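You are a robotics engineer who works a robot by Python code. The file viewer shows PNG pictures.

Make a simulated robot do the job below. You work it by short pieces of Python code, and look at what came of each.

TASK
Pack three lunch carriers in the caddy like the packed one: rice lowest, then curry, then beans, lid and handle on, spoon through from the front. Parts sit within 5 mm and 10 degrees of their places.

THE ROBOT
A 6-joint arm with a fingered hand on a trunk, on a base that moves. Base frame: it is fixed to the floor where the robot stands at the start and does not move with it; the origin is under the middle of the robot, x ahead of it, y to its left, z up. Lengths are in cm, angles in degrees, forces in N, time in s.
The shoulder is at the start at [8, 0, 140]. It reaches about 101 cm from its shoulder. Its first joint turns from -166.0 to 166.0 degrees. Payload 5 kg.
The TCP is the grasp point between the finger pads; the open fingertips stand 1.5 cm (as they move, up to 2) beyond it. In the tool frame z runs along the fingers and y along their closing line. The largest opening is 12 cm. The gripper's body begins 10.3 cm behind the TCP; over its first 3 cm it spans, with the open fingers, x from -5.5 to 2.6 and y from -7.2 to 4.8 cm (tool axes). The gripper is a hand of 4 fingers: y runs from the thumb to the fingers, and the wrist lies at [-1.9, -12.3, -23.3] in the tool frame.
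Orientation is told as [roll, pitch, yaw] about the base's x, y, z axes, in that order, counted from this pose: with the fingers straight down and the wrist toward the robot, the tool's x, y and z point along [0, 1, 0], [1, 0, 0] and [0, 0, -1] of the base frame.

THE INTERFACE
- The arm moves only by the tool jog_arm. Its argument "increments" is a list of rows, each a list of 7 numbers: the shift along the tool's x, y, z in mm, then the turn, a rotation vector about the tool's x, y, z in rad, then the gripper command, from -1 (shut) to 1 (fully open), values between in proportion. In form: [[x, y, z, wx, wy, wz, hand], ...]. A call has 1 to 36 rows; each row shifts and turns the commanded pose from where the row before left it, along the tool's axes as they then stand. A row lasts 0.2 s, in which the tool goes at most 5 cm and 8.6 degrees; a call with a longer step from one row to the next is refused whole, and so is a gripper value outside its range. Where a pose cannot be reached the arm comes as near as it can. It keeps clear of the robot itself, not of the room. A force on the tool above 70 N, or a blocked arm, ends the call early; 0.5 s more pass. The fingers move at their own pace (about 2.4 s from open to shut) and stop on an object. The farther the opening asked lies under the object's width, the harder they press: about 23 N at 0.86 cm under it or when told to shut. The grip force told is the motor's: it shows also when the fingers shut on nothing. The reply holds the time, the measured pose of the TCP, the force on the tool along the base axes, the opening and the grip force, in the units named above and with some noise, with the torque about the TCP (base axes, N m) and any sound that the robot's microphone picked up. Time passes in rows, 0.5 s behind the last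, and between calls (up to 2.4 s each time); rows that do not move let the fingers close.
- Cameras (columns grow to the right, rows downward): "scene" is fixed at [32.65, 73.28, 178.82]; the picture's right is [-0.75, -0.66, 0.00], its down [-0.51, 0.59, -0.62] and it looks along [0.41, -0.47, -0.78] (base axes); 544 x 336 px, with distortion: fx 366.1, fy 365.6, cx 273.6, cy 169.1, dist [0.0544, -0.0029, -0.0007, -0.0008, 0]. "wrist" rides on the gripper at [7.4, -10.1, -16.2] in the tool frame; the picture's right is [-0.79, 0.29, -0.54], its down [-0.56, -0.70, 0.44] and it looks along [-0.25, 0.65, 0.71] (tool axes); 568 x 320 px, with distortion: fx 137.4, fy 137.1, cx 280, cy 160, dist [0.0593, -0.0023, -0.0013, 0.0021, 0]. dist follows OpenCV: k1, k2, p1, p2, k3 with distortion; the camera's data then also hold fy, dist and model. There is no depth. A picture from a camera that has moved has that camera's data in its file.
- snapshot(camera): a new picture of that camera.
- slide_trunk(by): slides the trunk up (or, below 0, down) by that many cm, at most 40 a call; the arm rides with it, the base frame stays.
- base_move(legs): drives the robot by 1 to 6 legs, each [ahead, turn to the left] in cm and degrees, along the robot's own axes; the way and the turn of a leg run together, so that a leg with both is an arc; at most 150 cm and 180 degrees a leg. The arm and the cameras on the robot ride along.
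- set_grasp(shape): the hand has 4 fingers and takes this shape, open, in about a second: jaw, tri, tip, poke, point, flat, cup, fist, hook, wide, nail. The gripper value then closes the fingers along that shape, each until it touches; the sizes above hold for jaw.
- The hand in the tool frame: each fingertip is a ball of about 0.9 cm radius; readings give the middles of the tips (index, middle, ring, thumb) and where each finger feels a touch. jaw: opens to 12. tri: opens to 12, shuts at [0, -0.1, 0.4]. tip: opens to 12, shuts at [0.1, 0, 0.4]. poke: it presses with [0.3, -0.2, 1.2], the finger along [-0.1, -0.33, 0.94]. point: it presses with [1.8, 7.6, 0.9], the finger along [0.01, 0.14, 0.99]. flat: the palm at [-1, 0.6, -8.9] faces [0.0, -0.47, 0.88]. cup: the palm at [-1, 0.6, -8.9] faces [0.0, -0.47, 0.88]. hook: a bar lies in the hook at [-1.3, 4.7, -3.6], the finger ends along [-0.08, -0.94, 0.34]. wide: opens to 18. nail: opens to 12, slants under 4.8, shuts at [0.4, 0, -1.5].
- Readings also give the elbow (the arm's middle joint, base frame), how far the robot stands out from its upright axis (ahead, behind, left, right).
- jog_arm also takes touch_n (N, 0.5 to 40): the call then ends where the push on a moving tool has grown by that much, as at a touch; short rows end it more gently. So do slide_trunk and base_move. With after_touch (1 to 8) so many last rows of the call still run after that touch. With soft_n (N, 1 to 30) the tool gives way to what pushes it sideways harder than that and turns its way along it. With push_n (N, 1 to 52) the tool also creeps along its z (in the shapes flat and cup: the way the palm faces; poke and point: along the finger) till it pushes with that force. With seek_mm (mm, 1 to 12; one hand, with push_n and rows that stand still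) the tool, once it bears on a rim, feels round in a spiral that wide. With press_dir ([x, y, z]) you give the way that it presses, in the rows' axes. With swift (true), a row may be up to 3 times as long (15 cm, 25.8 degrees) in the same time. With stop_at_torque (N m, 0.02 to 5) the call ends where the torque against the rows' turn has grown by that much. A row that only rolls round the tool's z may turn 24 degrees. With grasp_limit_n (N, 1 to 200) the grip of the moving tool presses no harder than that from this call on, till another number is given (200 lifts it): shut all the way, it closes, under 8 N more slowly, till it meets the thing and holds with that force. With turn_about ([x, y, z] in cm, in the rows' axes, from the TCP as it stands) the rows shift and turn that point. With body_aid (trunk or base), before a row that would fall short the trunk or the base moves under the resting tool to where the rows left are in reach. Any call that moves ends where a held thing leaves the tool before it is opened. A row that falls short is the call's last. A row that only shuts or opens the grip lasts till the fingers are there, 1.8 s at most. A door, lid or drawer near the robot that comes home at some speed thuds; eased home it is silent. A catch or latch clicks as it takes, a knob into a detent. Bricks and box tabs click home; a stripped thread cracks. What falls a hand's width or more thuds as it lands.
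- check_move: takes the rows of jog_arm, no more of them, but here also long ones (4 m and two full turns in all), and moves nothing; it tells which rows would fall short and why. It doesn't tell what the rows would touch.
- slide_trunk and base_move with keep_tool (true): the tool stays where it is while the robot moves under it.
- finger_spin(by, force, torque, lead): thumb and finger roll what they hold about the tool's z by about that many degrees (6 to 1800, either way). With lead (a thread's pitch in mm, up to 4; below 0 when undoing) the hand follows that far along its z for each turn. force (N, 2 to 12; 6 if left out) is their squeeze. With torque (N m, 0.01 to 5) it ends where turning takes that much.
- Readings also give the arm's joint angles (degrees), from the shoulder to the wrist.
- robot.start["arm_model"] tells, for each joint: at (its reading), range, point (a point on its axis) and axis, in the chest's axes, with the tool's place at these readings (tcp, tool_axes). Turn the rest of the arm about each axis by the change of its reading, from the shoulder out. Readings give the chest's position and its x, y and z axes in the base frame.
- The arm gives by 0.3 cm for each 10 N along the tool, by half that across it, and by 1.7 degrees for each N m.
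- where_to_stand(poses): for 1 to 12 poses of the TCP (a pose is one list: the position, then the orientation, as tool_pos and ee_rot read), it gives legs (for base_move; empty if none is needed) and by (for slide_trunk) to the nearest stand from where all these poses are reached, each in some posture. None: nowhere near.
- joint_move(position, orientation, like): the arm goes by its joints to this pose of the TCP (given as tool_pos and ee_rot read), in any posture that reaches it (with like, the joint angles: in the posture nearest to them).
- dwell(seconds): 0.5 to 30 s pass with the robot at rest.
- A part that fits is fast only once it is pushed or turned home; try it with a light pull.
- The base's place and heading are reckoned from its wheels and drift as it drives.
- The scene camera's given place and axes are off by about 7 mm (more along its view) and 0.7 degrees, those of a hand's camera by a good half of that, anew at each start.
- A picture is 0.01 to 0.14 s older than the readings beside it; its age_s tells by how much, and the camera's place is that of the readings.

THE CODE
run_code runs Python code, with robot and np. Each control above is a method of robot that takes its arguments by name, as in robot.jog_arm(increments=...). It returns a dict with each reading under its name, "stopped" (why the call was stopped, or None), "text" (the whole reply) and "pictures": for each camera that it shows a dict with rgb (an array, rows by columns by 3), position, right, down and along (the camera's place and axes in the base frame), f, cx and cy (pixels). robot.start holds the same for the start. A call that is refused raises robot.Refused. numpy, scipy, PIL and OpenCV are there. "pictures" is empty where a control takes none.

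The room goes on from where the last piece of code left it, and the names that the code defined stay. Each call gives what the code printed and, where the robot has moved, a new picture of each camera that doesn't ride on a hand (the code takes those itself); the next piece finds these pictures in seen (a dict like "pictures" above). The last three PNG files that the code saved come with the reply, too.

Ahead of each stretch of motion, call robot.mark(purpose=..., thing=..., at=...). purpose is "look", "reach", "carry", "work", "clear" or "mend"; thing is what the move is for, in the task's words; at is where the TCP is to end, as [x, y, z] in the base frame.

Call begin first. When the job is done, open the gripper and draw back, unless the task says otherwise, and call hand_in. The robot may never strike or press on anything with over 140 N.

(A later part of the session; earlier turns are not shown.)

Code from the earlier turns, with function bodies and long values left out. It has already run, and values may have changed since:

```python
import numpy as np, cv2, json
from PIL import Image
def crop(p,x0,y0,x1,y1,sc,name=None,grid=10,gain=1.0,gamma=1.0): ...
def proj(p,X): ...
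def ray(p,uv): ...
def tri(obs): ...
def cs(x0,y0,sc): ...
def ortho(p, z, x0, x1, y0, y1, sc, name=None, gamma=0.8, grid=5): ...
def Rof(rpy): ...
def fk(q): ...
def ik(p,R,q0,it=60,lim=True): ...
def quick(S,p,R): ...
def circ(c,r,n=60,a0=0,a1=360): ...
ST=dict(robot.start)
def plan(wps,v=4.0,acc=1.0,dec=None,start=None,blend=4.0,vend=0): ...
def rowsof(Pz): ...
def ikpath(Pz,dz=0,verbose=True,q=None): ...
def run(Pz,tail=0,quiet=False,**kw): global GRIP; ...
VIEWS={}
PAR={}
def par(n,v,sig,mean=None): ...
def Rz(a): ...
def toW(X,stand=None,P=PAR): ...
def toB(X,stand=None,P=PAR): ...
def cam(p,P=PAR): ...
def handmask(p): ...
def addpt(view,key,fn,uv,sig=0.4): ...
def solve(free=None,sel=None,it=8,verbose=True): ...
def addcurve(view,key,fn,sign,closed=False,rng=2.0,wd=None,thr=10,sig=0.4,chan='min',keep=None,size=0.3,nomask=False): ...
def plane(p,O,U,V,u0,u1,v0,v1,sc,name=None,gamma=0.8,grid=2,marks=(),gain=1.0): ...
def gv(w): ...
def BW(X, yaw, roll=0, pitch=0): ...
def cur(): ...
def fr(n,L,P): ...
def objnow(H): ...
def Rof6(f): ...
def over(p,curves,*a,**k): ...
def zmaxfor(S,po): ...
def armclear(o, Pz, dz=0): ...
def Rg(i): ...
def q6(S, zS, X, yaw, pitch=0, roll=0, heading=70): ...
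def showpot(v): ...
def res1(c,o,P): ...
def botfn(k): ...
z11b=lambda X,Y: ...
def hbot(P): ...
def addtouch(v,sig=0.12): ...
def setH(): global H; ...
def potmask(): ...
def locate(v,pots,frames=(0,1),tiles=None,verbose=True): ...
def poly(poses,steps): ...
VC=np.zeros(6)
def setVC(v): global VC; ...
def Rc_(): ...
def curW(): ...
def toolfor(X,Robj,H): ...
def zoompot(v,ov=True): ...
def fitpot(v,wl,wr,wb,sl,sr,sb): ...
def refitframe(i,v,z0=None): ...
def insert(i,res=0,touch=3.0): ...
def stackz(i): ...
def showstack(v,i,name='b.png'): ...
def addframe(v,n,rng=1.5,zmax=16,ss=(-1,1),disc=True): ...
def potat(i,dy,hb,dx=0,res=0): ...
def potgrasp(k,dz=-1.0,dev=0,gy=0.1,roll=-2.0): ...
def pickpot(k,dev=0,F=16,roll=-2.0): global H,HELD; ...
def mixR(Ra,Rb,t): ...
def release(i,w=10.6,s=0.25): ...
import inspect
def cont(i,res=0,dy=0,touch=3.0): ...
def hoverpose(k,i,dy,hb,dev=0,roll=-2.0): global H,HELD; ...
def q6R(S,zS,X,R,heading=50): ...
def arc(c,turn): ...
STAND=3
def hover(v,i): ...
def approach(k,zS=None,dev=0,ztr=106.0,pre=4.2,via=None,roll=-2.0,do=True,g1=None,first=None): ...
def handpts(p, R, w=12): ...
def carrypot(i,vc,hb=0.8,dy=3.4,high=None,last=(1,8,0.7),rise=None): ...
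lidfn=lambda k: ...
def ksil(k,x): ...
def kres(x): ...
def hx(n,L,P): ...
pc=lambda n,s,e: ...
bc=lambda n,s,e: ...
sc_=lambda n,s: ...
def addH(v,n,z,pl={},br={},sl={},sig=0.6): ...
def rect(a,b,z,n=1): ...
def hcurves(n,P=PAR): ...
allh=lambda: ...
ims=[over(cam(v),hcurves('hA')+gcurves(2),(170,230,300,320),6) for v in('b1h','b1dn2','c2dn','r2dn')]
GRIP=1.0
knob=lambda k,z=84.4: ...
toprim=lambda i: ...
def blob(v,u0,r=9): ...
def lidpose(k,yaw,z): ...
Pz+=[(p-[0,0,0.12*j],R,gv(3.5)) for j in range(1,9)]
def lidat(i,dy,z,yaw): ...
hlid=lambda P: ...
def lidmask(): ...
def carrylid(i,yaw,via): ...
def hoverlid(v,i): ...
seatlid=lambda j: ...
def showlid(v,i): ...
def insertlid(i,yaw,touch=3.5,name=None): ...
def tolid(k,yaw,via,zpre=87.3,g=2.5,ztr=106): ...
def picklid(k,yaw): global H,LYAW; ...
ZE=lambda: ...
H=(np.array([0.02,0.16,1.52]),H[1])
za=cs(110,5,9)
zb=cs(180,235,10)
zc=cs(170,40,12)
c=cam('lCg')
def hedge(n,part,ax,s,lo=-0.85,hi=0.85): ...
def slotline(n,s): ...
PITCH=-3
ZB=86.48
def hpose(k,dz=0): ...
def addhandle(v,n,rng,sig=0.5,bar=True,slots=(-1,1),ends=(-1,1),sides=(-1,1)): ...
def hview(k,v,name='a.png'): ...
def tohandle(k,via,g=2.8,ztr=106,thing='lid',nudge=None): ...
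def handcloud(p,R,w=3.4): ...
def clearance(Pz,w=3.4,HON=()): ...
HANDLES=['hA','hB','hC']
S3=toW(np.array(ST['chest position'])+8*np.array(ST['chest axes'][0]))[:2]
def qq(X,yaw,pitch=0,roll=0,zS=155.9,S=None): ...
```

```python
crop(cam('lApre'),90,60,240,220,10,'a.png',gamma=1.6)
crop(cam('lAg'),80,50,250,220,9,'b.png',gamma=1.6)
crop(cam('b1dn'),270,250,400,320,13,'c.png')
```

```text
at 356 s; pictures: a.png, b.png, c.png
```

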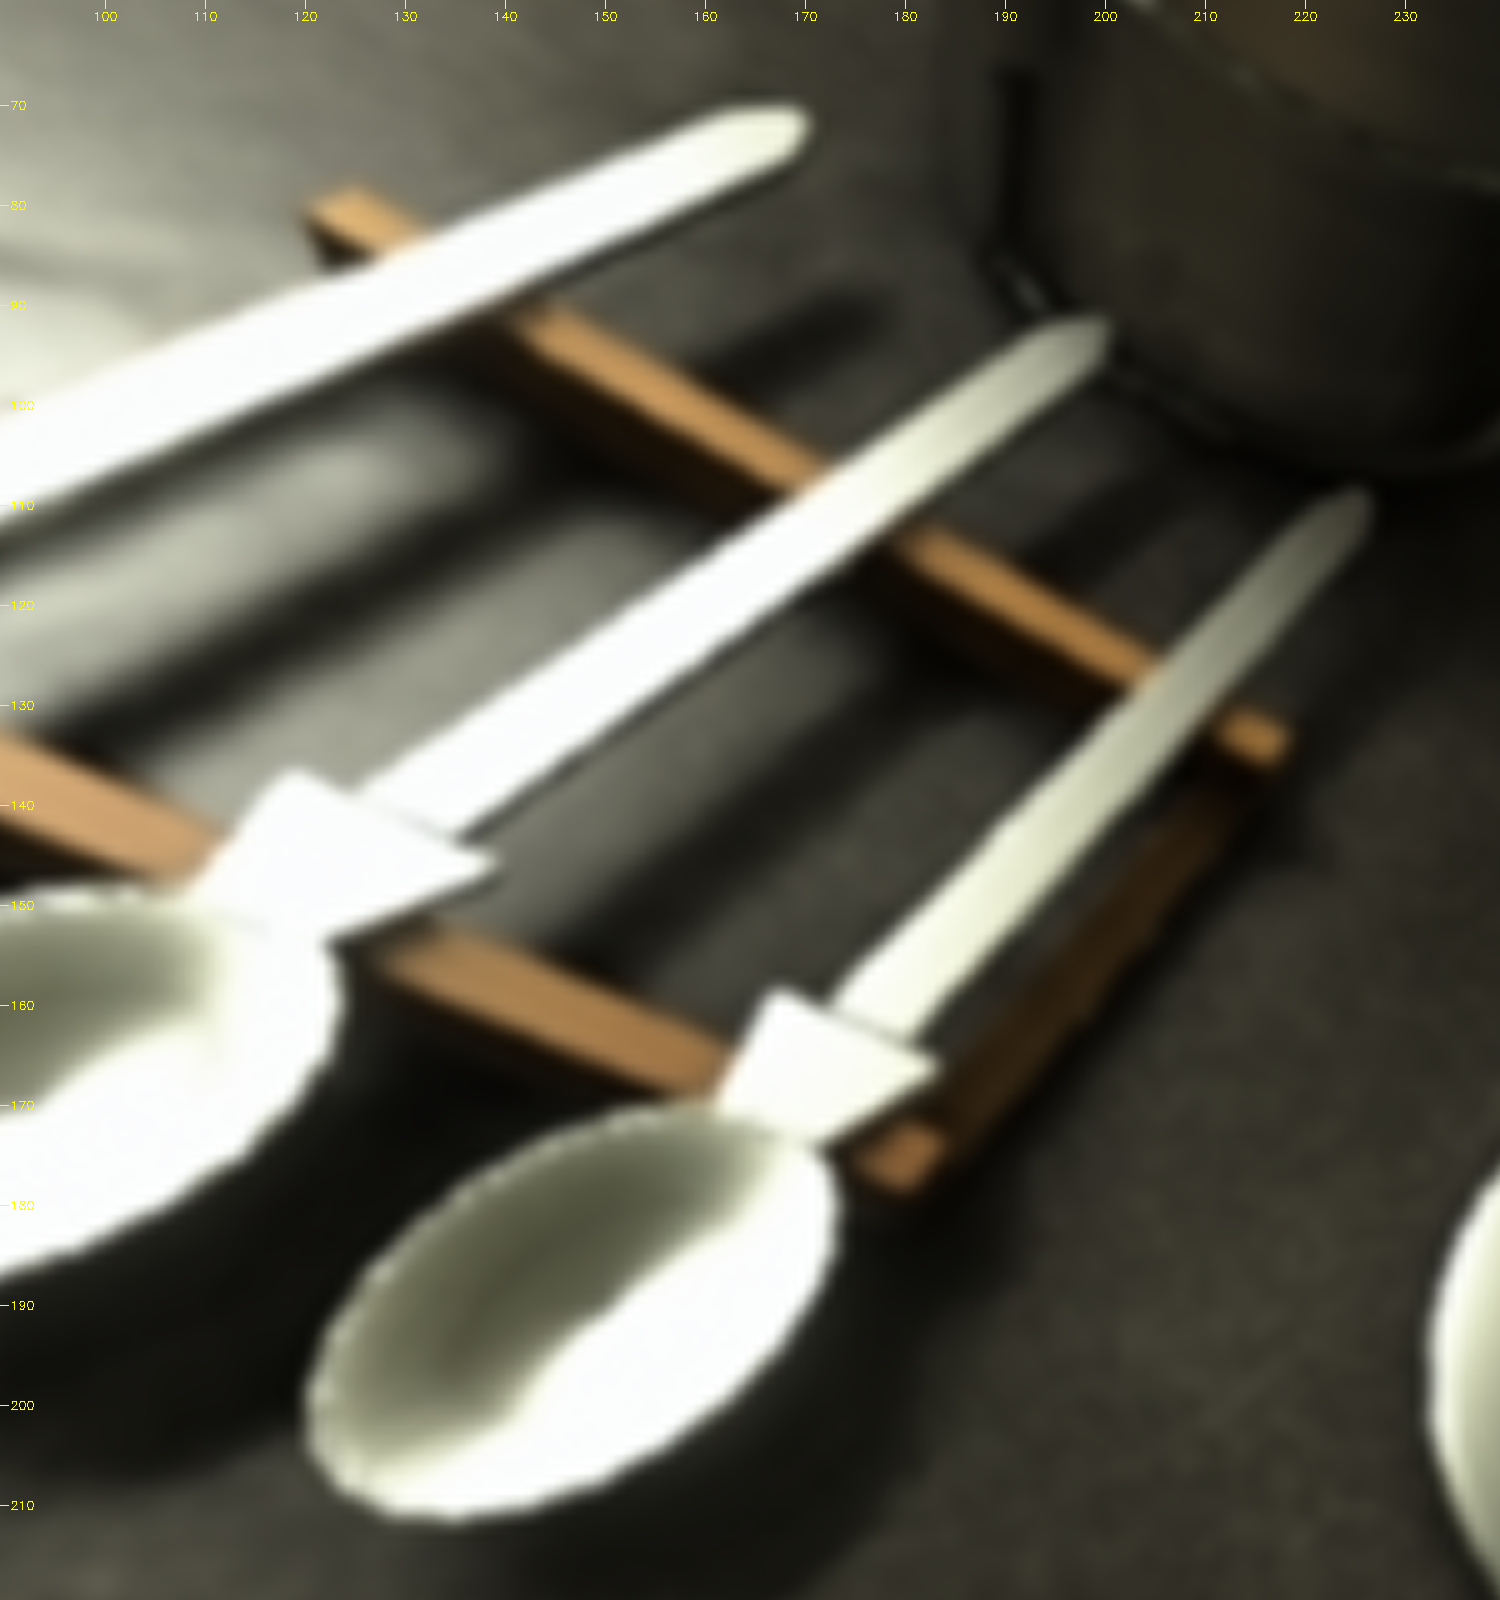

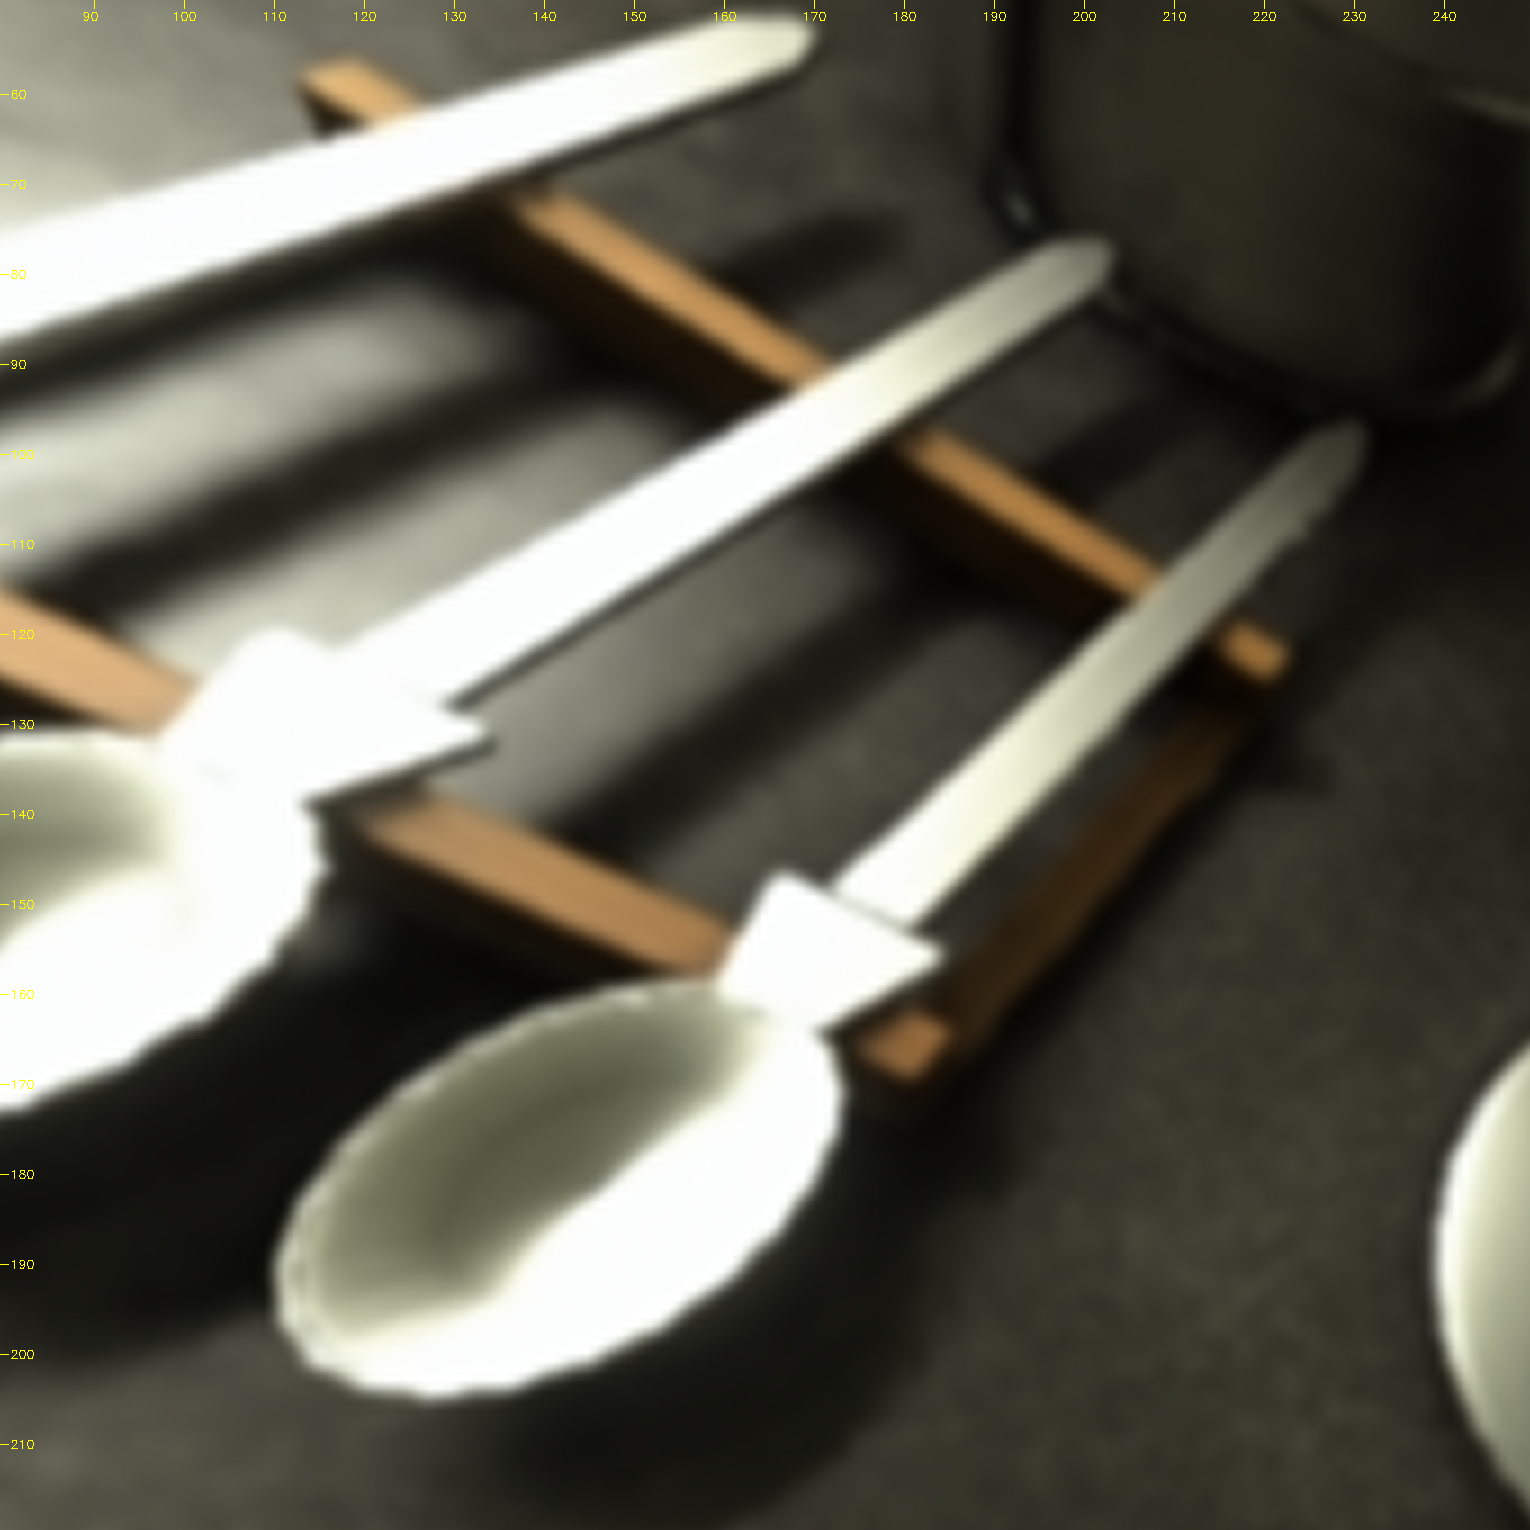

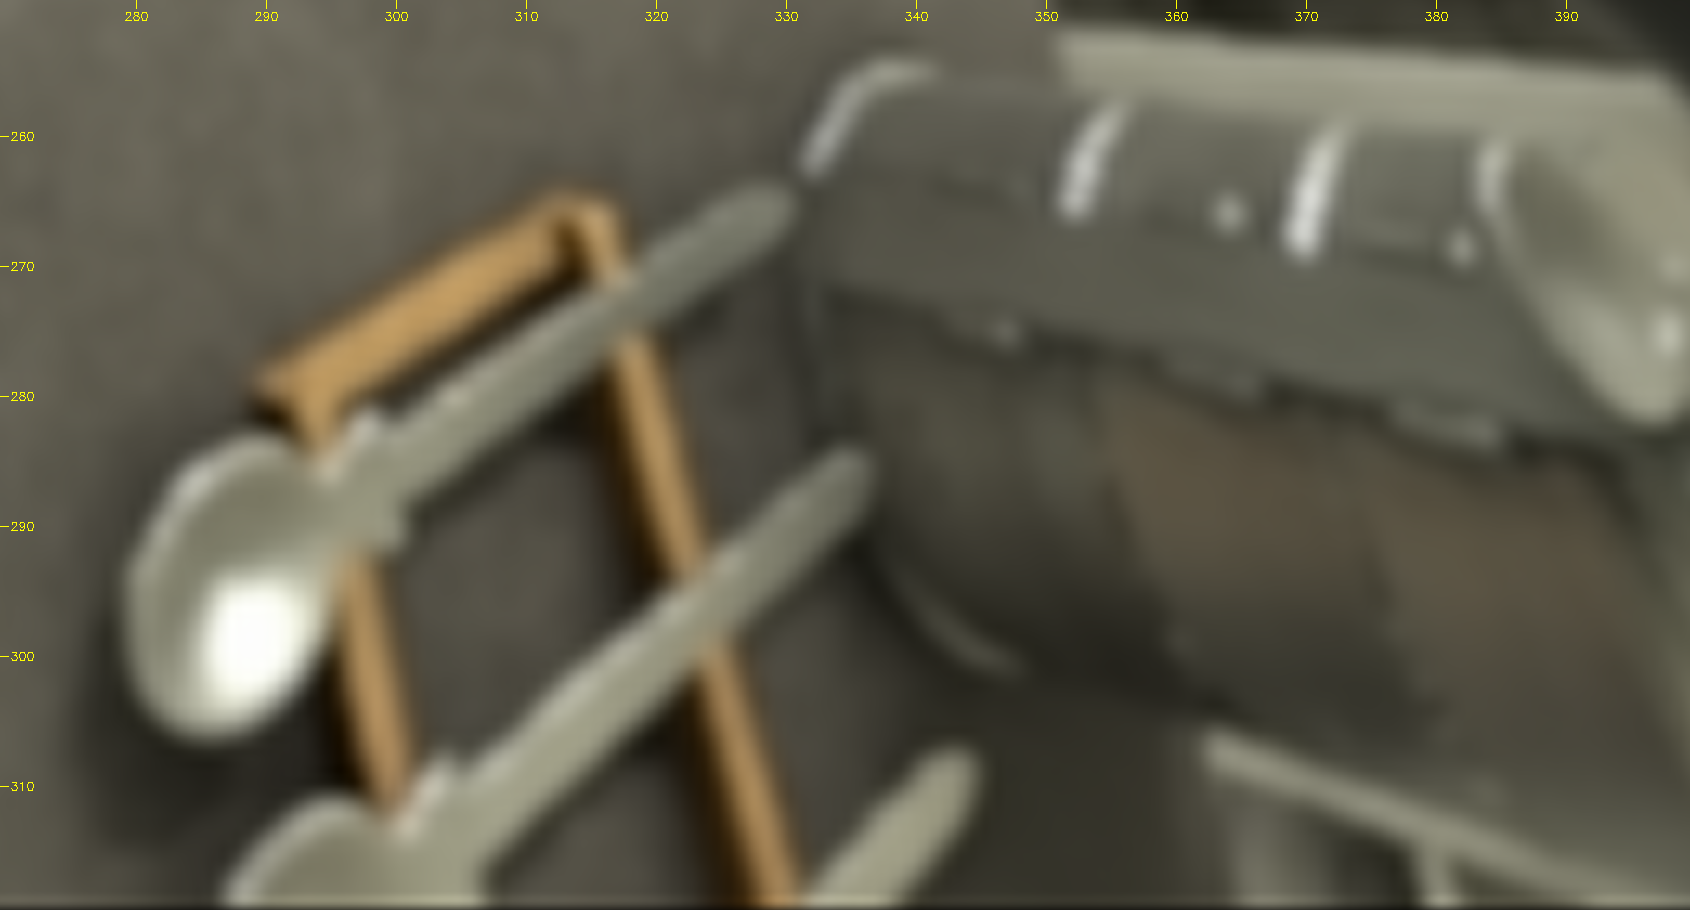

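```python
def sx(n,L,P):
    f=P[n]; L=np.atleast_2d(np.array(L,float))
    if len(f)==6: return L@Rof6(f).T+f[:3]
    return L@Rz(f[2]).T+[f[0],f[1],P['zsp'][0]]
# shank length, half width, taper length, tip half width | collar length, half width front, back, top | bowl middle, half length, half width, rim height
par('sd',[13,0.45,1.0,0.2, 1.5,0.9,0.5,0.1, -3.7,2.3,1.5,0.1],[2,.2,.3,.1, .5,.3,.3,.15, 1,.5,.5,.3]); par('zsp',[85],[2])
par('sA',[91.5,-24.5,25],[3,3,15]); par('sB',[93.2,-28.2,25],[3,3,15]); par('sC',[95,-32,25],[3,3,15])
SP={'tip':lambda d:[d[0],0,0],'fl':lambda d:[0,d[5],d[7]],'fr':lambda d:[0,-d[5],d[7]],'bl':lambda d:[-d[4],d[6],d[7]],'br':lambda d:[-d[4],-d[6],d[7]]}
spt=lambda n,k:(lambda P:sx(n,SP[k](P['sd']),P))
def addS(v,n,z,sig=0.6,**kw):
    for k,q in kw.items(): addpt(v,n+k,spt(n,k),z(*q),sig)
z=cs(90,60,10); addS('lApre','sC',z,fl=(775,985),fr=(943,1070),bl=(716,1108),br=(818,1143),tip=(1368,492)); addS('lApre','sB',z,fl=(293,767),fr=(502,860),bl=(185,898),br=(325,940),tip=(1108,322)); addS('lApre','sA',z,tip=(810,120))
z=cs(80,50,9); addS('lAg','sC',z,fl=(780,870),fr=(945,955),bl=(718,988),br=(818,1030),tip=(1364,428)); addS('lAg','sB',z,fl=(272,626),fr=(492,732),bl=(153,742),br=(302,800),tip=(1110,245)); addS('lAg','sA',z,tip=(815,32))
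z=cs(270,250,13); addS('b1dn','sA',z,fl=(372,408),fr=(410,537),tip=(792,192)); addS('b1dn','sB',z,fl=(447,748),tip=(868,455)); addS('b1dn','sC',z,tip=(968,750))
z=cs(180,0,9); addS('lBpre','sA',z,tip=(535,658),fl=(262,832),fr=(335,885)); addS('lBpre','sB',z,tip=(665,765),fl=(447,962),fr=(512,1005)); addS('lBpre','sC',z,tip=(793,868),fl=(615,1078),fr=(672,1115))
z=cs(265,32,16); addS('Smed','sC',z,tip=(563,848)); addS('Smed','sB',z,tip=(520,962)); addS('Smed','sA',z,tip=(482,1068))
z=cs(240,160,5); addS('f2pre','sA',z,1.0,fl=(65,740),fr=(118,745)); addS('f2pre','sB',z,1.0,fl=(160,742),fr=(208,745)); addS('f2pre','sC',z,1.0,fl=(252,742),fr=(292,745))
SPOONS=['sA','sB','sC']; solve(SPOONS+['sd','zsp'])
shank=lambda n,s,a=0.5,b=11.5,m=20:(lambda P: sx(n,np.c_[np.linspace(a,b,m),np.full(m,s*P['sd'][1]),np.zeros(m)],P))
def bowl(n):
    def f(P):
        d=P['sd']; t=np.radians(np.linspace(35,325,36)); return sx(n,np.c_[d[8]+d[9]*np.cos(t),d[10]*np.sin(t),np.full(len(t),d[11])],P)
    return f
def scurves(n,P=PAR):
    d=P['sd']; o=[[0,d[1],0],[d[0]-d[2],d[1],0],[d[0],d[3],0],[d[0],-d[3],0],[d[0]-d[2],-d[1],0],[0,-d[1],0]]
    return [sx(n,o,P),(sx(n,[SP[k](d) for k in('bl','fl','fr','br')],P),1),(bowl(n)(P),2)]
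alls=lambda: sum([scurves(n) for n in SPOONS],[])
over(cam('lApre'),alls(),(0,55,240,220),7,'a.png'); over(cam('lBpre'),alls(),(185,65,275,145),12,'b.png')
```

```text
sA [ 91.39 -24.34  26.25] +- [0.06 0.05 0.34]
sB [ 93.43 -28.28  26.39] +- [0.02 0.04 0.24]
sC [ 95.43 -32.31  26.22] +- [0.03 0.03 0.24]
sd [12.71  0.45  1.    0.2   1.47  0.89  0.52  0.07 -3.7   2.3   1.5   0.1 ] +- [0.07 0.2  0.3  0.1  0.03 0.02 0.02 0.07 1.   0.5  0.5  0.3 ]
zsp [83.88] +- [0.06]
at 356 s; pictures: a.png, b.png
```

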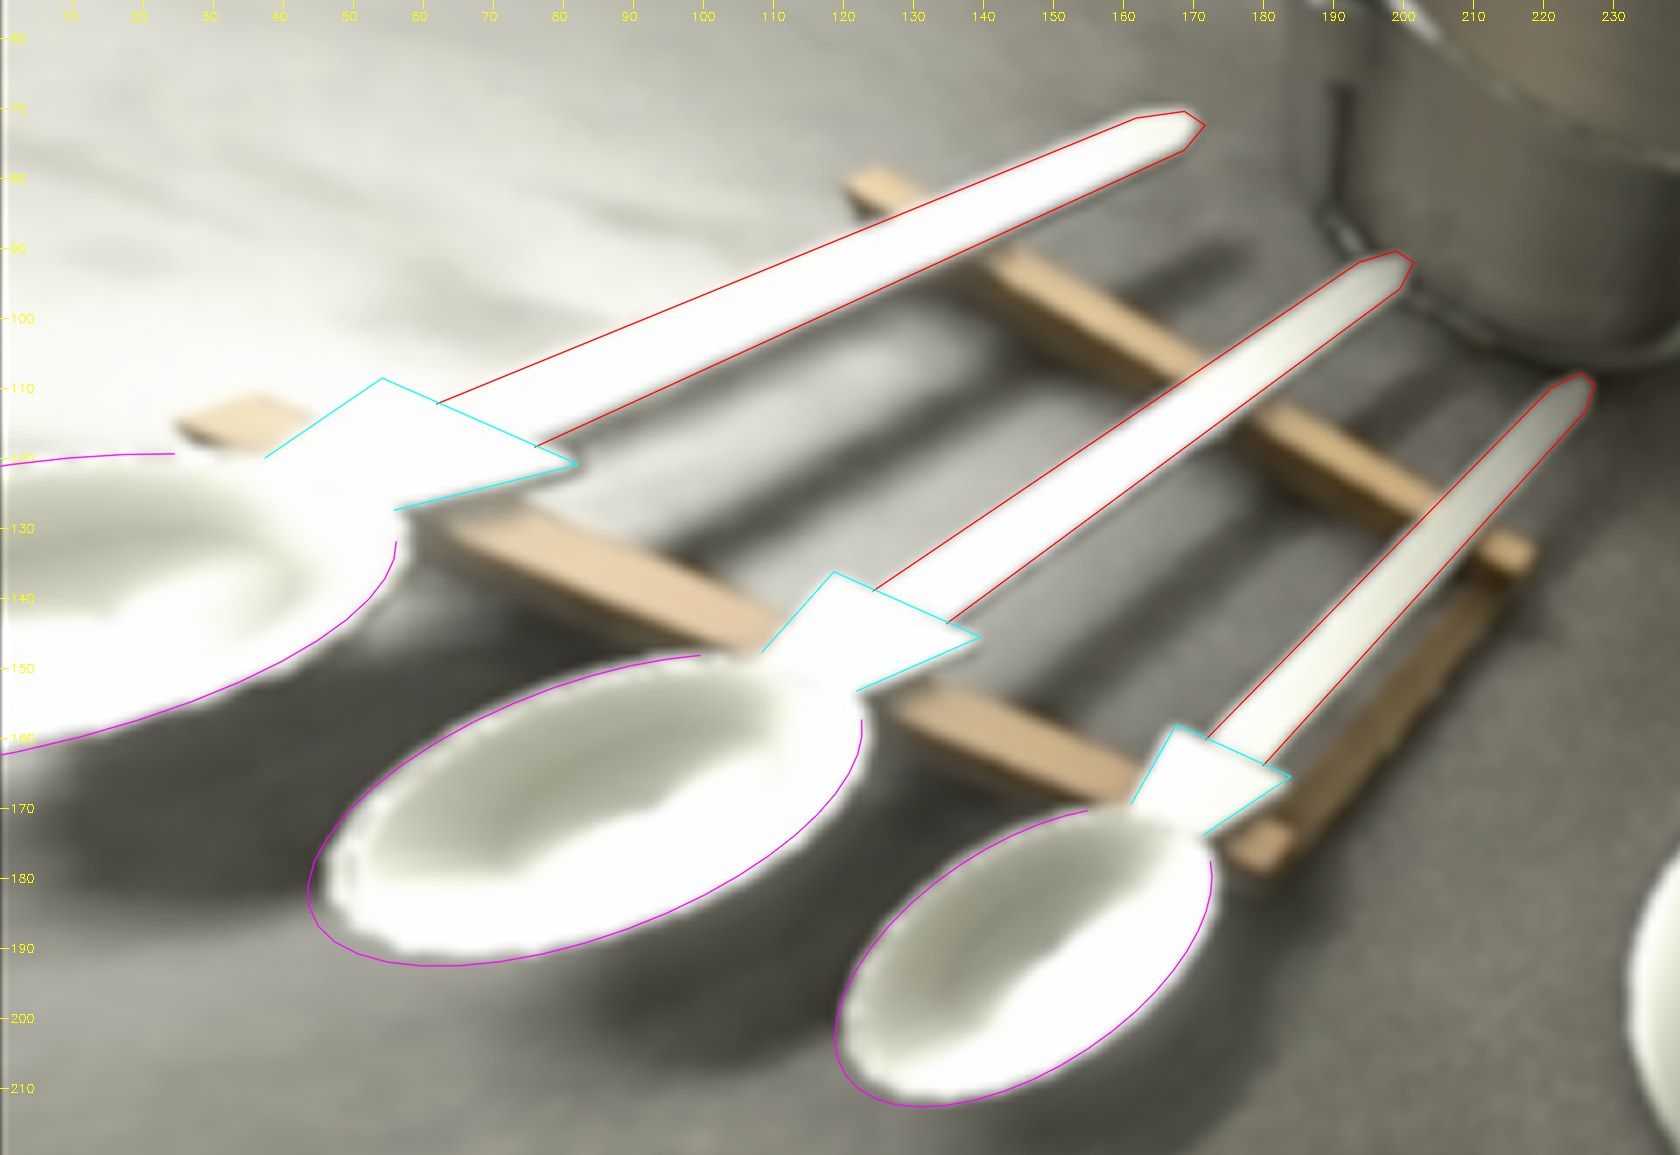

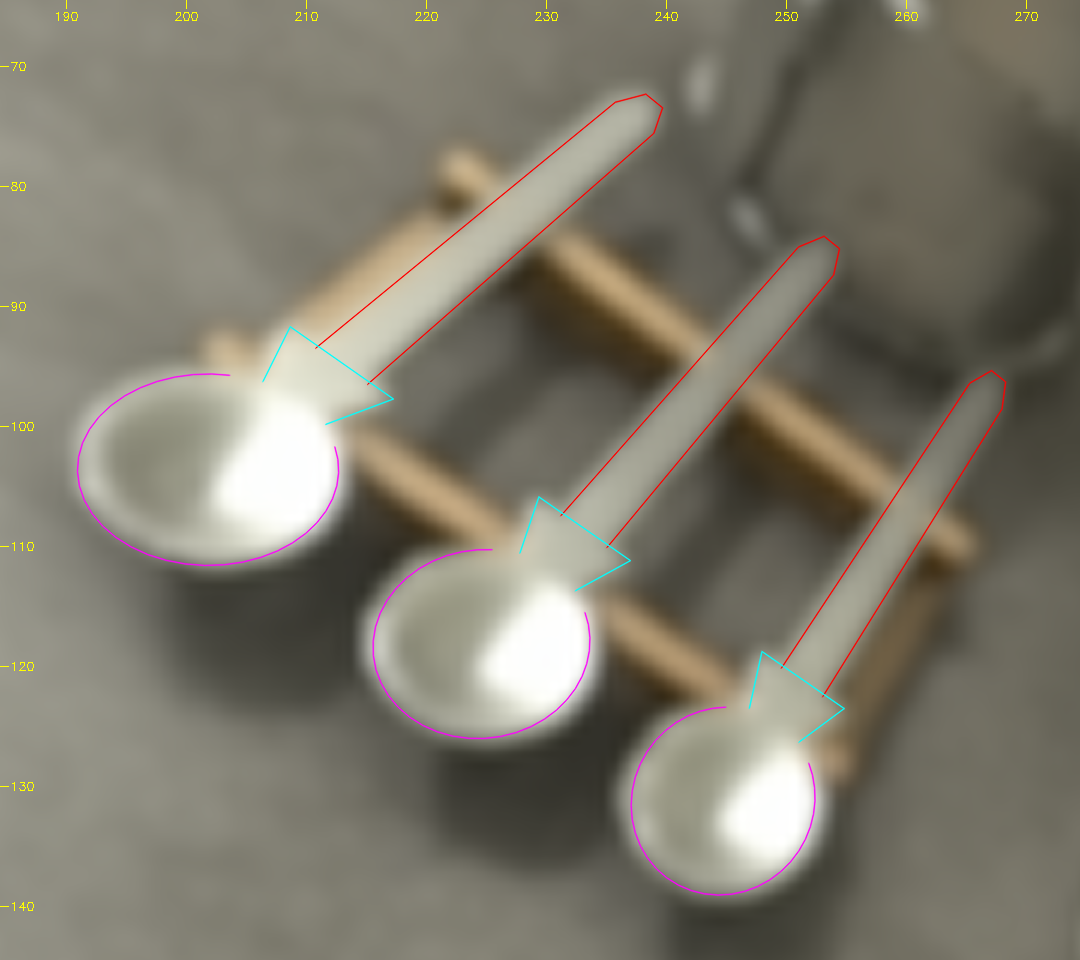

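```python
for rng in(2.5,1.2):
    for v in('lApre','lAg','lBpre','b1dn','f2pre','lBg','Smed'):
        if 'mask' not in VIEWS[v] and VIEWS[v]['cam']=='wrist': VIEWS[v]['mask']=handmask(None)|lidmask()
        for n in SPOONS:
            for s in(-1,1):
                if v!='Smed': addcurve(v,n+'e%d'%s,shank(n,s),0,rng=min(rng,1.5),chan='b',thr=20,sig=0.6)
            addcurve(v,n+'bowl',bowl(n),0,rng=rng,chan='b',thr=25,sig=0.6)
    solve(SPOONS+['sd','zsp'],verbose=rng==1.2)
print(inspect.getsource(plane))
ims=[]
for v,i in(('lBdn',0),('lBh',0),('b3dn2',1),('b1dn2',2),('lCdn',2),('lAdn',1),('c2dn',2)):
    O=fr('g%d'%i,[-5.56,0,0],PAR)[0]; O[2]=0
    ims.append(plane(cam(v),O,Rg(i)@[0,-1,0],np.array([0,0,-1.]),-2,2,-104,-98.5,70))
Image.fromarray(np.hstack([np.asarray(a) for a in ims])).save('a.png')
```

```text
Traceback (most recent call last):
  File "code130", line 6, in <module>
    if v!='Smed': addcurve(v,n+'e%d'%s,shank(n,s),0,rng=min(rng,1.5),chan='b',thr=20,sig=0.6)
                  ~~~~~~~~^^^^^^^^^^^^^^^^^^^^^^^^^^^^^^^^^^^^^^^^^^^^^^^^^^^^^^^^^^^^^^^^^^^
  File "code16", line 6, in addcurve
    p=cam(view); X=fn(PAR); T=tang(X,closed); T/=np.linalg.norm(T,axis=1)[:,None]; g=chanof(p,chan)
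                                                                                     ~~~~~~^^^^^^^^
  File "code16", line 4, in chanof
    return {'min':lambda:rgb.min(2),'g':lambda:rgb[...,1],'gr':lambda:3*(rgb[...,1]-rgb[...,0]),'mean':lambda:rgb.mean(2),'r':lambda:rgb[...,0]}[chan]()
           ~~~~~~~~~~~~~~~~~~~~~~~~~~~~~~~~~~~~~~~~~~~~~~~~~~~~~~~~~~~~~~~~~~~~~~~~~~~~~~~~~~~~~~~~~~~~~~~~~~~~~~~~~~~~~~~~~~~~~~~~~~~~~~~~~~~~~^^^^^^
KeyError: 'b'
at 356 s; pictures: none, as the robot has not moved
```

```python
for rng in(2.5,1.2):
    for v in('lApre','lAg','lBpre','b1dn','f2pre','lBg','Smed'):
        if 'mask' not in VIEWS[v] and VIEWS[v]['cam']=='wrist': VIEWS[v]['mask']=handmask(None)|lidmask()
        for n in SPOONS:
            for s in(-1,1):
                if v!='Smed': addcurve(v,n+'e%d'%s,shank(n,s),0,rng=min(rng,1.5),chan='min',thr=20,sig=0.6)
            addcurve(v,n+'bowl',bowl(n),0,rng=rng,chan='min',thr=25,sig=0.6)
    solve(SPOONS+['sd','zsp'],verbose=rng==1.2)
from scipy.ndimage import map_coordinates as mc
def rectify(v,O,U,V,u0,u1,v0,v1,sc):
    p=cam(v); uu,vv=np.meshgrid(np.arange(u0,u1,1/sc),np.arange(v1,v0,-1/sc)); X=O+uu[...,None]*U+vv[...,None]*V; q=proj(p,X.reshape(-1,3))
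    im=np.stack([mc(p['rgb'][...,c].astype(float),q[:,::-1].T,order=3,mode='nearest') for c in range(3)],1).reshape(*uu.shape,3).clip(0,255).astype(np.uint8).copy()
    for a in np.arange(np.ceil(u0*2)/2,u1,0.5): cv2.line(im,(int((a-u0)*sc),0),(int((a-u0)*sc),14 if a%1==0 else 7),(255,255,0),1)
    for a in np.arange(np.ceil(v0*2)/2,v1,0.5):
        y=int((v1-a)*sc); cv2.line(im,(0,y),(14 if a%1==0 else 7,y),(255,255,0),1)
        if a%1==0: cv2.putText(im,'%g'%a,(16,y+4),0,0.4,(255,255,0))
    cv2.putText(im,v,(5,im.shape[0]-6),0,0.5,(255,255,0)); return im
ims=[]
for v,i in(('lBdn',0),('lBh',0),('b3dn2',1),('b1dn2',2),('lCdn',2),('lAdn',1),('b2dn',0)):
    if v not in VIEWS: continue
    O=fr('g%d'%i,[-5.56,0,0],PAR)[0]; O[2]=0
    ims.append(rectify(v,O,Rg(i)@[0,-1,0],np.array([0,0,1.]),-1.8,1.8,98.5,104,70))
Image.fromarray(np.hstack(ims)).save('a.png')
```

```text
sA [ 91.37 -24.27  26.21] +- [0.02 0.01 0.07]
sB [ 93.43 -28.25  26.28] +- [0.02 0.01 0.06]
sC [ 95.45 -32.27  26.28] +- [0.02 0.01 0.06]
sd [12.64  0.48  1.    0.2   1.47  0.89  0.52 -0.04 -3.61  2.28  1.59 -0.03] +- [0.06 0.   0.3  0.1  0.03 0.02 0.02 0.03 0.02 0.01 0.01 0.01]
zsp [83.95] +- [0.01]
at 356 s; pictures: a.png
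```

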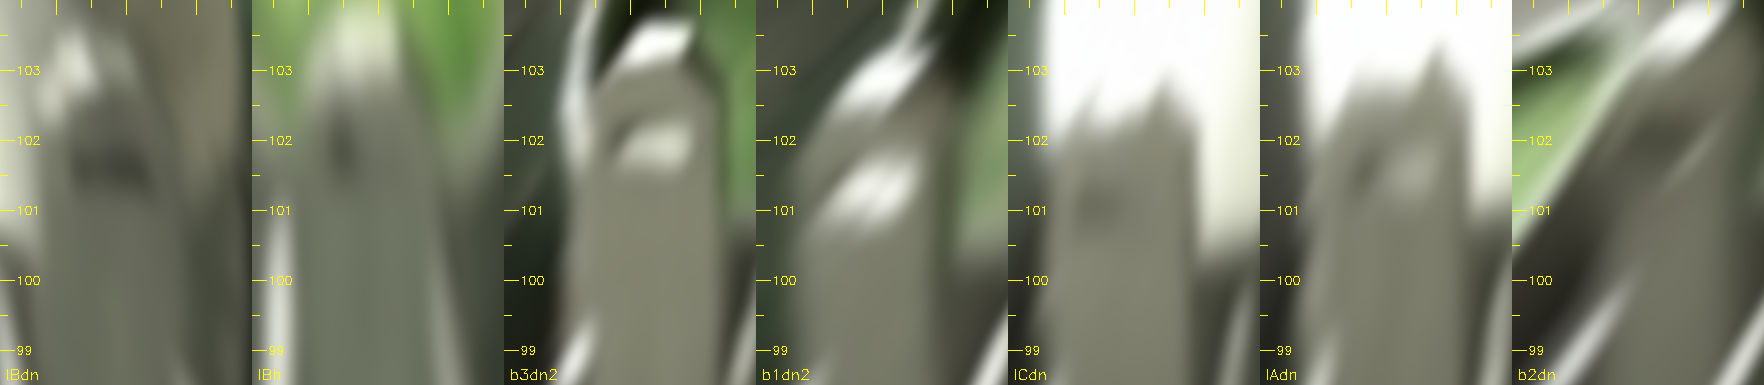

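```python
def qf(S,zS,X,yaw,pitch=0,roll=0):
    o=quick(np.r_[S,zS],X,Rof([roll,pitch,yaw])); return o
ins=[fr('g%d'%i,[x,0,18.4],PAR)[0] for i in range(3) for x in(-23.5,-9.2)]
picks=[np.r_[sx(n,[-3.6,0,0],PAR)[0][:2],84.35] for n in SPOONS]
print('shoulder | q6 at spoon start R, M, L(end) | zS for spoon picks | q6 handles z=100, R hover | zS handles | q6 on the way (50,-26,102)')
for x in(14,20,26,32,38):
  for y in(-38,-45,-52,-59,-66):
    S=np.array([x,y],float); w=lambda X,yaw,pitch=0:(lambda o:-1 if o is None else round(o['w']+6))(qf(S,155.9,X,yaw,pitch))
    print((x,y),[w(X,94) for X in ins[4:]+ins[2:3]+ins[1:2]],[int(zmaxfor(S,np.r_[X,0,0,116])) for X in picks],[w([*PAR[k][:2],100],90+PAR[k][2],-3) for k in HANDLES],[w([*PAR['g%d'%i][:2],108.5],94,-3) for i in(2,0)],[int(zmaxfor(S,np.r_[PAR[k][:2],86.9,0,-3,90+PAR[k][2]])) for k in HANDLES],w([52,-24,102],94))
```

```text
shoulder | q6 at spoon start R, M, L(end) | zS for spoon picks | q6 handles z=100, R hover | zS handles | q6 on the way (50,-26,102)
(14, -38) [102, 98, 91, 75] [0, 0, 0] [-1, 101, -1] [99, 70] [138, 151, 138] 110
(14, -45) [96, 93, 86, 63] [0, 0, 0] [-1, 97, 89] [93, -1] [137, 151, 141] 104
(14, -52) [91, 87, 80, -1] [0, 0, 0] [-1, 93, 87] [86, -1] [135, 151, 142] 98
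(14, -59) [85, 80, 74, -1] [0, 0, 0] [-1, 87, 82] [78, -1] [129, 149, 141] 92
(14, -66) [80, 71, 65, -1] [0, 0, 0] [-1, 81, -1] [-1, -1] [117, 147, 138] 87
(20, -38) [101, 100, 90, 78] [0, 0, 0] [102, 107, 105] [103, 79] [149, 156, 149] 110
(20, -45) [95, 95, 85, 70] [0, 0, 0] [97, 103, 103] [98, 68] [149, 156, 151] 104
(20, -52) [90, 89, 80, 55] [0, 0, 0] [92, 98, 99] [91, -1] [147, 156, 152] 98
(20, -59) [85, 83, 75, -1] [0, 0, 0] [84, 93, 94] [84, -1] [144, 156, 151] 92
(20, -66) [80, 76, 67, -1] [0, 0, 0] [-1, 87, 89] [76, -1] [138, 155, 149] 87
(26, -38) [98, 101, 88, 80] [134, 127, 116] [108, 111, 112] [106, 83] [156, 156, 156] 110
(26, -45) [92, 95, 84, 73] [132, 127, 118] [104, 107, 109] [100, 74] [156, 156, 156] 102
(26, -52) [88, 90, 80, 63] [128, 124, 0] [98, 101, 104] [94, 61] [155, 156, 156] 96
(26, -59) [84, 84, 75, -1] [121, 0, 0] [92, 96, 99] [88, -1] [153, 156, 156] 91
(26, -66) [80, 78, 69, -1] [0, 0, 0] [84, 90, 94] [81, -1] [149, 156, 156] 86
(32, -38) [92, 100, 84, 80] [146, 142, 138] [112, 115, 117] [108, 85] [156, 156, 156] 108
(32, -45) [87, 95, 82, 74] [145, 142, 138] [107, 109, 113] [102, 78] [156, 156, 156] 99
(32, -52) [85, 90, 79, 66] [142, 140, 137] [101, 103, 108] [96, 68] [156, 156, 156] 92
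(32, -59) [82, 85, 75, 53] [138, 137, 134] [95, 97, 102] [90, -1] [156, 156, 156] 88
(32, -66) [79, 79, 69, -1] [132, 131, 129] [89, 91, 97] [84, -1] [156, 156, 156] 85
(38, -38) [84, 98, 80, 80] [154, 152, 148] [115, 117, 121] [108, 86] [156, 156, 156] 104
(38, -45) [81, 92, 79, 75] [153, 151, 149] [109, 110, 116] [102, 80] [156, 156, 156] 93
(38, -52) [81, 88, 78, 68] [152, 150, 148] [103, 103, 110] [96, 72] [156, 156, 156] 87
(38, -59) [80, 84, 74, 58] [148, 147, 146] [97, 97, 104] [91, 59] [156, 156, 156] 84
(38, -66) [78, 79, 69, -1] [144, 143, 143] [91, 91, 98] [85, -1] [156, 156, 156] 82
at 356 s; pictures: none, as the robot has not moved
```

```python
def ikw(X,yaw,pitch=0,roll=0,zS=155.9,q0=[20,0,0,120,35,-90,-50]):
    cp=np.array(ST['chest position']); cp[2]=zS; CA=np.array(ST['chest axes']).T; p,R=BW(X,yaw,roll=roll,pitch=pitch)
    q,e=ik(CA.T@(p-cp),CA.T@R,q0,it=100,lim=False); return q.round(0),round(e,2),toW(CA@fk(q)[2][3]+cp).round(0)
for X in ins: print(X.round(1),*ikw(X,94))
for X in picks:
    for zS in(155.9,150,145): print(X.round(1),zS,*ikw(X,116,zS=zS,q0=[50,30,0,50,60,-60,-100]))
for X,yaw in(([88,-30,90],116),([80,-30,94],105),([70,-30,96],94),([60,-28,98],94),([52,-25,100],94),([47,-20,102],94)): print(X,*ikw(X,yaw))
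def chk(wps):
    p0,R0=cur(); Pz=[(p0,R0,GRIP)]+[(*BW(X,yaw,pitch=pt),GRIP) for X,yaw,pt in wps]
    r=robot.check_move(increments=rowsof(Pz)); print(r['text'])
chk([([71,-13.5,106],62,0),([60,-14,106],94,0),(ins[4],94,0),(ins[5],94,0),(ins[4],94,0),(ins[2],94,0),(ins[0],94,0),(ins[1],94,0)])
```

```text
[ 45.9  11.4 102. ] [-35.  -7.   0. 121.  14. -80. -21.] 0.0 [ 38. -32. 115.]
[ 60.1  12.9 102. ] [-16.   5.   0. 108.  24. -84. -38.] 0.0 [ 43. -25. 116.]
[ 46.7  -1.4 102. ] [-21. -24.   0. 134.  22. -80. -35.] 0.0 [ 31. -41. 117.]
[ 60.9  -0.3 102. ] [  1.  -7.   0. 121.  31. -92. -51.] 0.0 [ 37. -31. 115.]
[ 47.6 -14.8 102. ] [ 19. -37.   0. 140.  36. -93. -71.] 0.0 [ 18. -37. 121.]
[ 61.9 -13.8 102. ] [  26.  -14.    0.  127.   38. -105.  -71.] 0.0 [ 32. -32. 115.]
[ 88.1 -25.9  84.4] 155.9 [  42.   40.    0.   21.   31.  -84. -131.] 0.0 [ 67. -33. 127.]
[ 88.1 -25.9  84.4] 150 [  42.   31.    0.   49.   31. -100. -121.] 0.0 [ 63. -33. 117.]
[ 88.1 -25.9  84.4] 145 [  42.   29.    0.   61.   33. -108. -116.] 0.0 [ 61. -33. 111.]
[ 90.2 -29.8  84.4] 155.9 [  45.   44.    0.   15.   29.  -83. -135.] 2.44 [ 69. -36. 129.]
[ 90.2 -29.8  84.4] 150 [  45.   38.    0.   37.   30.  -97. -127.] 0.0 [ 66. -35. 120.]
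[ 90.2 -29.8  84.4] 145 [  45.   34.    0.   52.   31. -107. -121.] 0.0 [ 64. -35. 114.]
[ 92.2 -33.9  84.4] 155.9 [  49.   48.    0.   10.   27.  -82. -138.] 4.14 [ 70. -38. 131.]
[ 92.2 -33.9  84.4] 150 [  49.   48.    0.   17.   28.  -90. -135.] 0.41 [ 70. -38. 126.]
[ 92.2 -33.9  84.4] 145 [  49.   41.    0.   40.   29. -104. -127.] 0.0 [ 67. -37. 117.]
[88, -30, 90] [  46.   32.    0.   47.   30. -101. -126.] 0.0 [ 63. -35. 124.]
[80, -30, 94] [  49.   14.    0.   82.   35. -112. -109.] 0.0 [ 52. -34. 117.]
[70, -30, 96] [  55.   -2.    0.  106.   38. -114. -100.] 0.0 [ 41. -31. 115.]
[60, -28, 98] [  57.  -16.    0.  122.   38. -118. -100.] 0.0 [ 31. -28. 116.]
[52, -25, 100] [  58.  -29.    0.  133.   38. -117. -101.] 0.0 [ 23. -25. 118.]
[47, -20, 102] [  44.  -39.    0.  141.   38. -107.  -91.] 0.0 [ 16. -28. 122.]
would fall short: row 3, 4, 5, 6, 7, 8 (row 3: the arm would meet the robot's body; short by 11.6 cm and 0.0 degrees; another posture of the arm reaches the last pose; with body_aid the robot looks for a place from which the rows are in reach)
fingertips at the last pose, as now bent (base frame): [[59.6, 14.0, 101.6], [62.0, 14.2, 101.6], [64.2, 11.7, 109.8], [61.2, 9.3, 101.7]]
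at 356 s; pictures: scene
```

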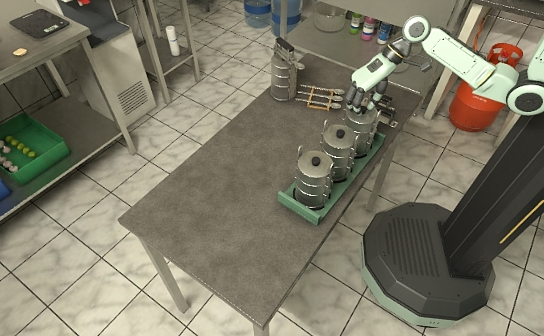

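```python
poses=[(X,94,0) for X in ins]+[([52,-24,102],94,0),([60,-27,99],94,0),([47,-19,102],94,0)]+[([*PAR[k][:2],z],90+PAR[k][2],-3) for k in HANDLES for z in(86.9,98)]+[([*PAR['g%d'%i][:2],108.5],94,-3) for i in range(3)]+[([73,-24,108],94,-3)]
res=[]
for bx in np.arange(20,36,1.5):
  for by in np.arange(-70,-34,2.):
    if np.hypot(bx-68.4,by+51.2)<37: continue
    for h in range(-70,100,10):
        f=np.array([np.cos(np.radians(h)),np.sin(np.radians(h))]); S=np.array([bx,by])+8*f
        os_=[qf(S,155.9,X,yaw,pt) for X,yaw,pt in poses]
        if any(o is None for o in os_): continue
        w=max(o['w']+6 for o in os_); back=min((o['E'][:2]-S)@f for o in os_); el=(min(o['el'] for o in os_),max(o['el'] for o in os_))
        if w<111 and back>-4 and el[0]>15 and el[1]<128:
            res.append((bx,by,h,*S.round(1),round(w),round(back,1),round(el[0]),round(el[1]),[int(zmaxfor(S,np.r_[X,0,0,116])) for X in picks]))
res.sort(key=lambda r:-r[-1][2]); print(len(res))
for r in res[:40]: print(*r)
print(toW([*ST['robot x, y, heading'][:2],0]),ST['robot x, y, heading'])
```

```text
262
33.5 -64.0 20 41.0 -61.3 100 -3.0 24 113 [151, 151, 150]
32.0 -60.0 0 40.0 -60.0 101 -2.4 28 114 [150, 150, 149]
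32.0 -60.0 10 39.9 -58.6 102 -4.0 34 115 [151, 150, 149]
32.0 -58.0 -10 39.9 -59.4 101 -2.0 31 114 [151, 150, 149]
32.0 -58.0 0 40.0 -58.0 103 -3.6 37 116 [152, 151, 149]
30.5 -54.0 -10 38.4 -55.4 105 -3.8 43 117 [151, 149, 148]
30.5 -50.0 -20 38.0 -52.7 107 -4.0 51 119 [151, 150, 148]
32.0 -62.0 10 39.9 -60.6 100 -2.7 24 113 [150, 149, 148]
32.0 -60.0 -10 39.9 -61.4 100 -1.2 19 112 [150, 149, 148]
33.5 -66.0 30 40.4 -62.0 99 -2.6 16 112 [150, 149, 148]
33.5 -66.0 40 39.6 -60.9 100 -3.5 22 112 [149, 149, 148]
35.0 -68.0 50 40.1 -61.9 99 -3.0 16 112 [150, 149, 148]
30.5 -60.0 10 38.4 -58.6 102 -3.5 30 114 [149, 148, 147]
30.5 -58.0 -10 38.4 -59.4 101 -1.8 26 113 [149, 148, 147]
30.5 -58.0 0 38.5 -58.0 103 -3.3 34 115 [150, 149, 147]
30.5 -56.0 -10 38.4 -57.4 103 -2.7 36 115 [150, 149, 147]
30.5 -54.0 -20 38.0 -56.7 104 -3.7 38 115 [150, 148, 147]
30.5 -52.0 -20 38.0 -54.7 105 -3.3 45 117 [150, 149, 147]
32.0 -64.0 20 39.5 -61.3 100 -2.5 18 112 [149, 149, 147]
32.0 -64.0 30 38.9 -60.0 101 -3.6 25 113 [149, 148, 147]
33.5 -66.0 50 38.6 -59.9 101 -3.9 25 113 [149, 148, 147]
35.0 -68.0 60 39.0 -61.1 100 -3.1 17 112 [149, 148, 147]
29.0 -54.0 -10 36.9 -55.4 105 -3.5 40 116 [149, 147, 146]
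29.0 -50.0 -20 36.5 -52.7 107 -3.8 48 118 [149, 148, 146]
30.5 -62.0 10 38.4 -60.6 100 -2.2 18 112 [148, 147, 146]
30.5 -62.0 20 38.0 -59.3 101 -3.4 26 113 [148, 147, 146]
30.5 -60.0 0 38.5 -60.0 101 -2.1 23 113 [148, 148, 146]
32.0 -66.0 40 38.1 -60.9 100 -2.7 15 111 [147, 147, 146]
29.0 -58.0 0 37.0 -58.0 102 -2.8 29 113 [147, 146, 145]
29.0 -56.0 -10 36.9 -57.4 103 -2.5 32 114 [148, 146, 145]
29.0 -52.0 -20 36.5 -54.7 105 -2.8 41 116 [148, 147, 145]
30.5 -64.0 30 37.4 -60.0 101 -2.9 19 112 [147, 146, 145]
33.5 -66.0 60 37.5 -59.1 101 -3.9 25 113 [148, 147, 145]
35.0 -68.0 70 37.7 -60.5 100 -2.8 17 111 [147, 146, 145]
29.0 -62.0 20 36.5 -59.3 101 -2.7 21 112 [146, 145, 144]
29.0 -60.0 0 37.0 -60.0 101 -1.7 17 111 [146, 145, 144]
29.0 -60.0 10 36.9 -58.6 102 -2.9 26 113 [147, 146, 144]
29.0 -58.0 -10 36.9 -59.4 101 -1.5 21 112 [147, 146, 144]
29.0 -56.0 -20 36.5 -58.7 102 -3.6 24 112 [146, 145, 144]
29.0 -54.0 -20 36.5 -56.7 103 -3.1 34 114 [147, 146, 144]
[ 32.01 -35.     0.  ] [32.73, -36.14, 36.0]
at 356 s; pictures: none, as the robot has not moved
```

```python
f=np.array([np.cos(np.radians(36.1)),np.sin(np.radians(36.1))]); l=np.array([-f[1],f[0]])
for y in(-14.3,-5,-22):
  for x in np.arange(62,44,-1.0):
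    p0,R0=cur(); Pz=[(p0,R0,GRIP)]+[(*BW(X,yaw),GRIP) for X,yaw in(([71,-13.5,106],62),([66,y,102],80),([x,y,102],80))]
    t=robot.check_move(increments=rowsof(Pz))['text']
    if 'body' in t:
        E=ikw([x,y,102],80)[2][:2]; CAe=ikw([x,y,102],80); print(y,x,'elbow along',((E-S3)@f).round(1),'left',((E-S3)@l).round(1),CAe[0],t[:110]); break
  else: print(y,'free')
b=toW([*ST['robot x, y, heading'][:2],0])
im=ortho(cam('lCdn_s'),22,-15,80,-80,5,10,None) if False else None
over(cam('lCdn_s'),[circ([b[0],b[1],z],r,60) for r,z in((30,18),(34,8))]+[(np.array([[68.4,-51.2,0],[68.4,-51.2,80]]),1)],(340,150,544,336),7,'a.png')
over(cam('lCpre'),[(circ([b[0],b[1],z],r,120)[[i for i in range(120) if i<25 or i>85]],j) for j,(r,z) in enumerate(((30,22),(34,10)))]+[(np.array([[68.4,-51.2,z] for z in range(0,70,5)]),2)],(0,140,280,320),6,'b.png')
```

```text
-14.3 62.0 elbow along 3.4 left -1.7 [  20.   -1.    0.  114.   40. -130. -104.] would fall short: row 1, 2, 3 (row 1: joint 5 at its end (1 is at the shoulder); short by 1.7 cm and 18.0 degr
-5 62.0 elbow along 6.8 left -0.4 [   7.    4.    0.  109.   41. -121.  -93.] would fall short: row 1, 2, 3 (row 1: joint 5 at its end (1 is at the shoulder); short by 1.7 cm and 18.0 degr
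-22 62.0 elbow along 1.8 left -0.5 [  32.   -3.    0.  116.   36. -137. -116.] would fall short: row 1, 2, 3 (row 1: joint 5 at its end (1 is at the shoulder); short by 1.7 cm and 18.0 degr
at 356 s; pictures: scene, a.png, b.png
```

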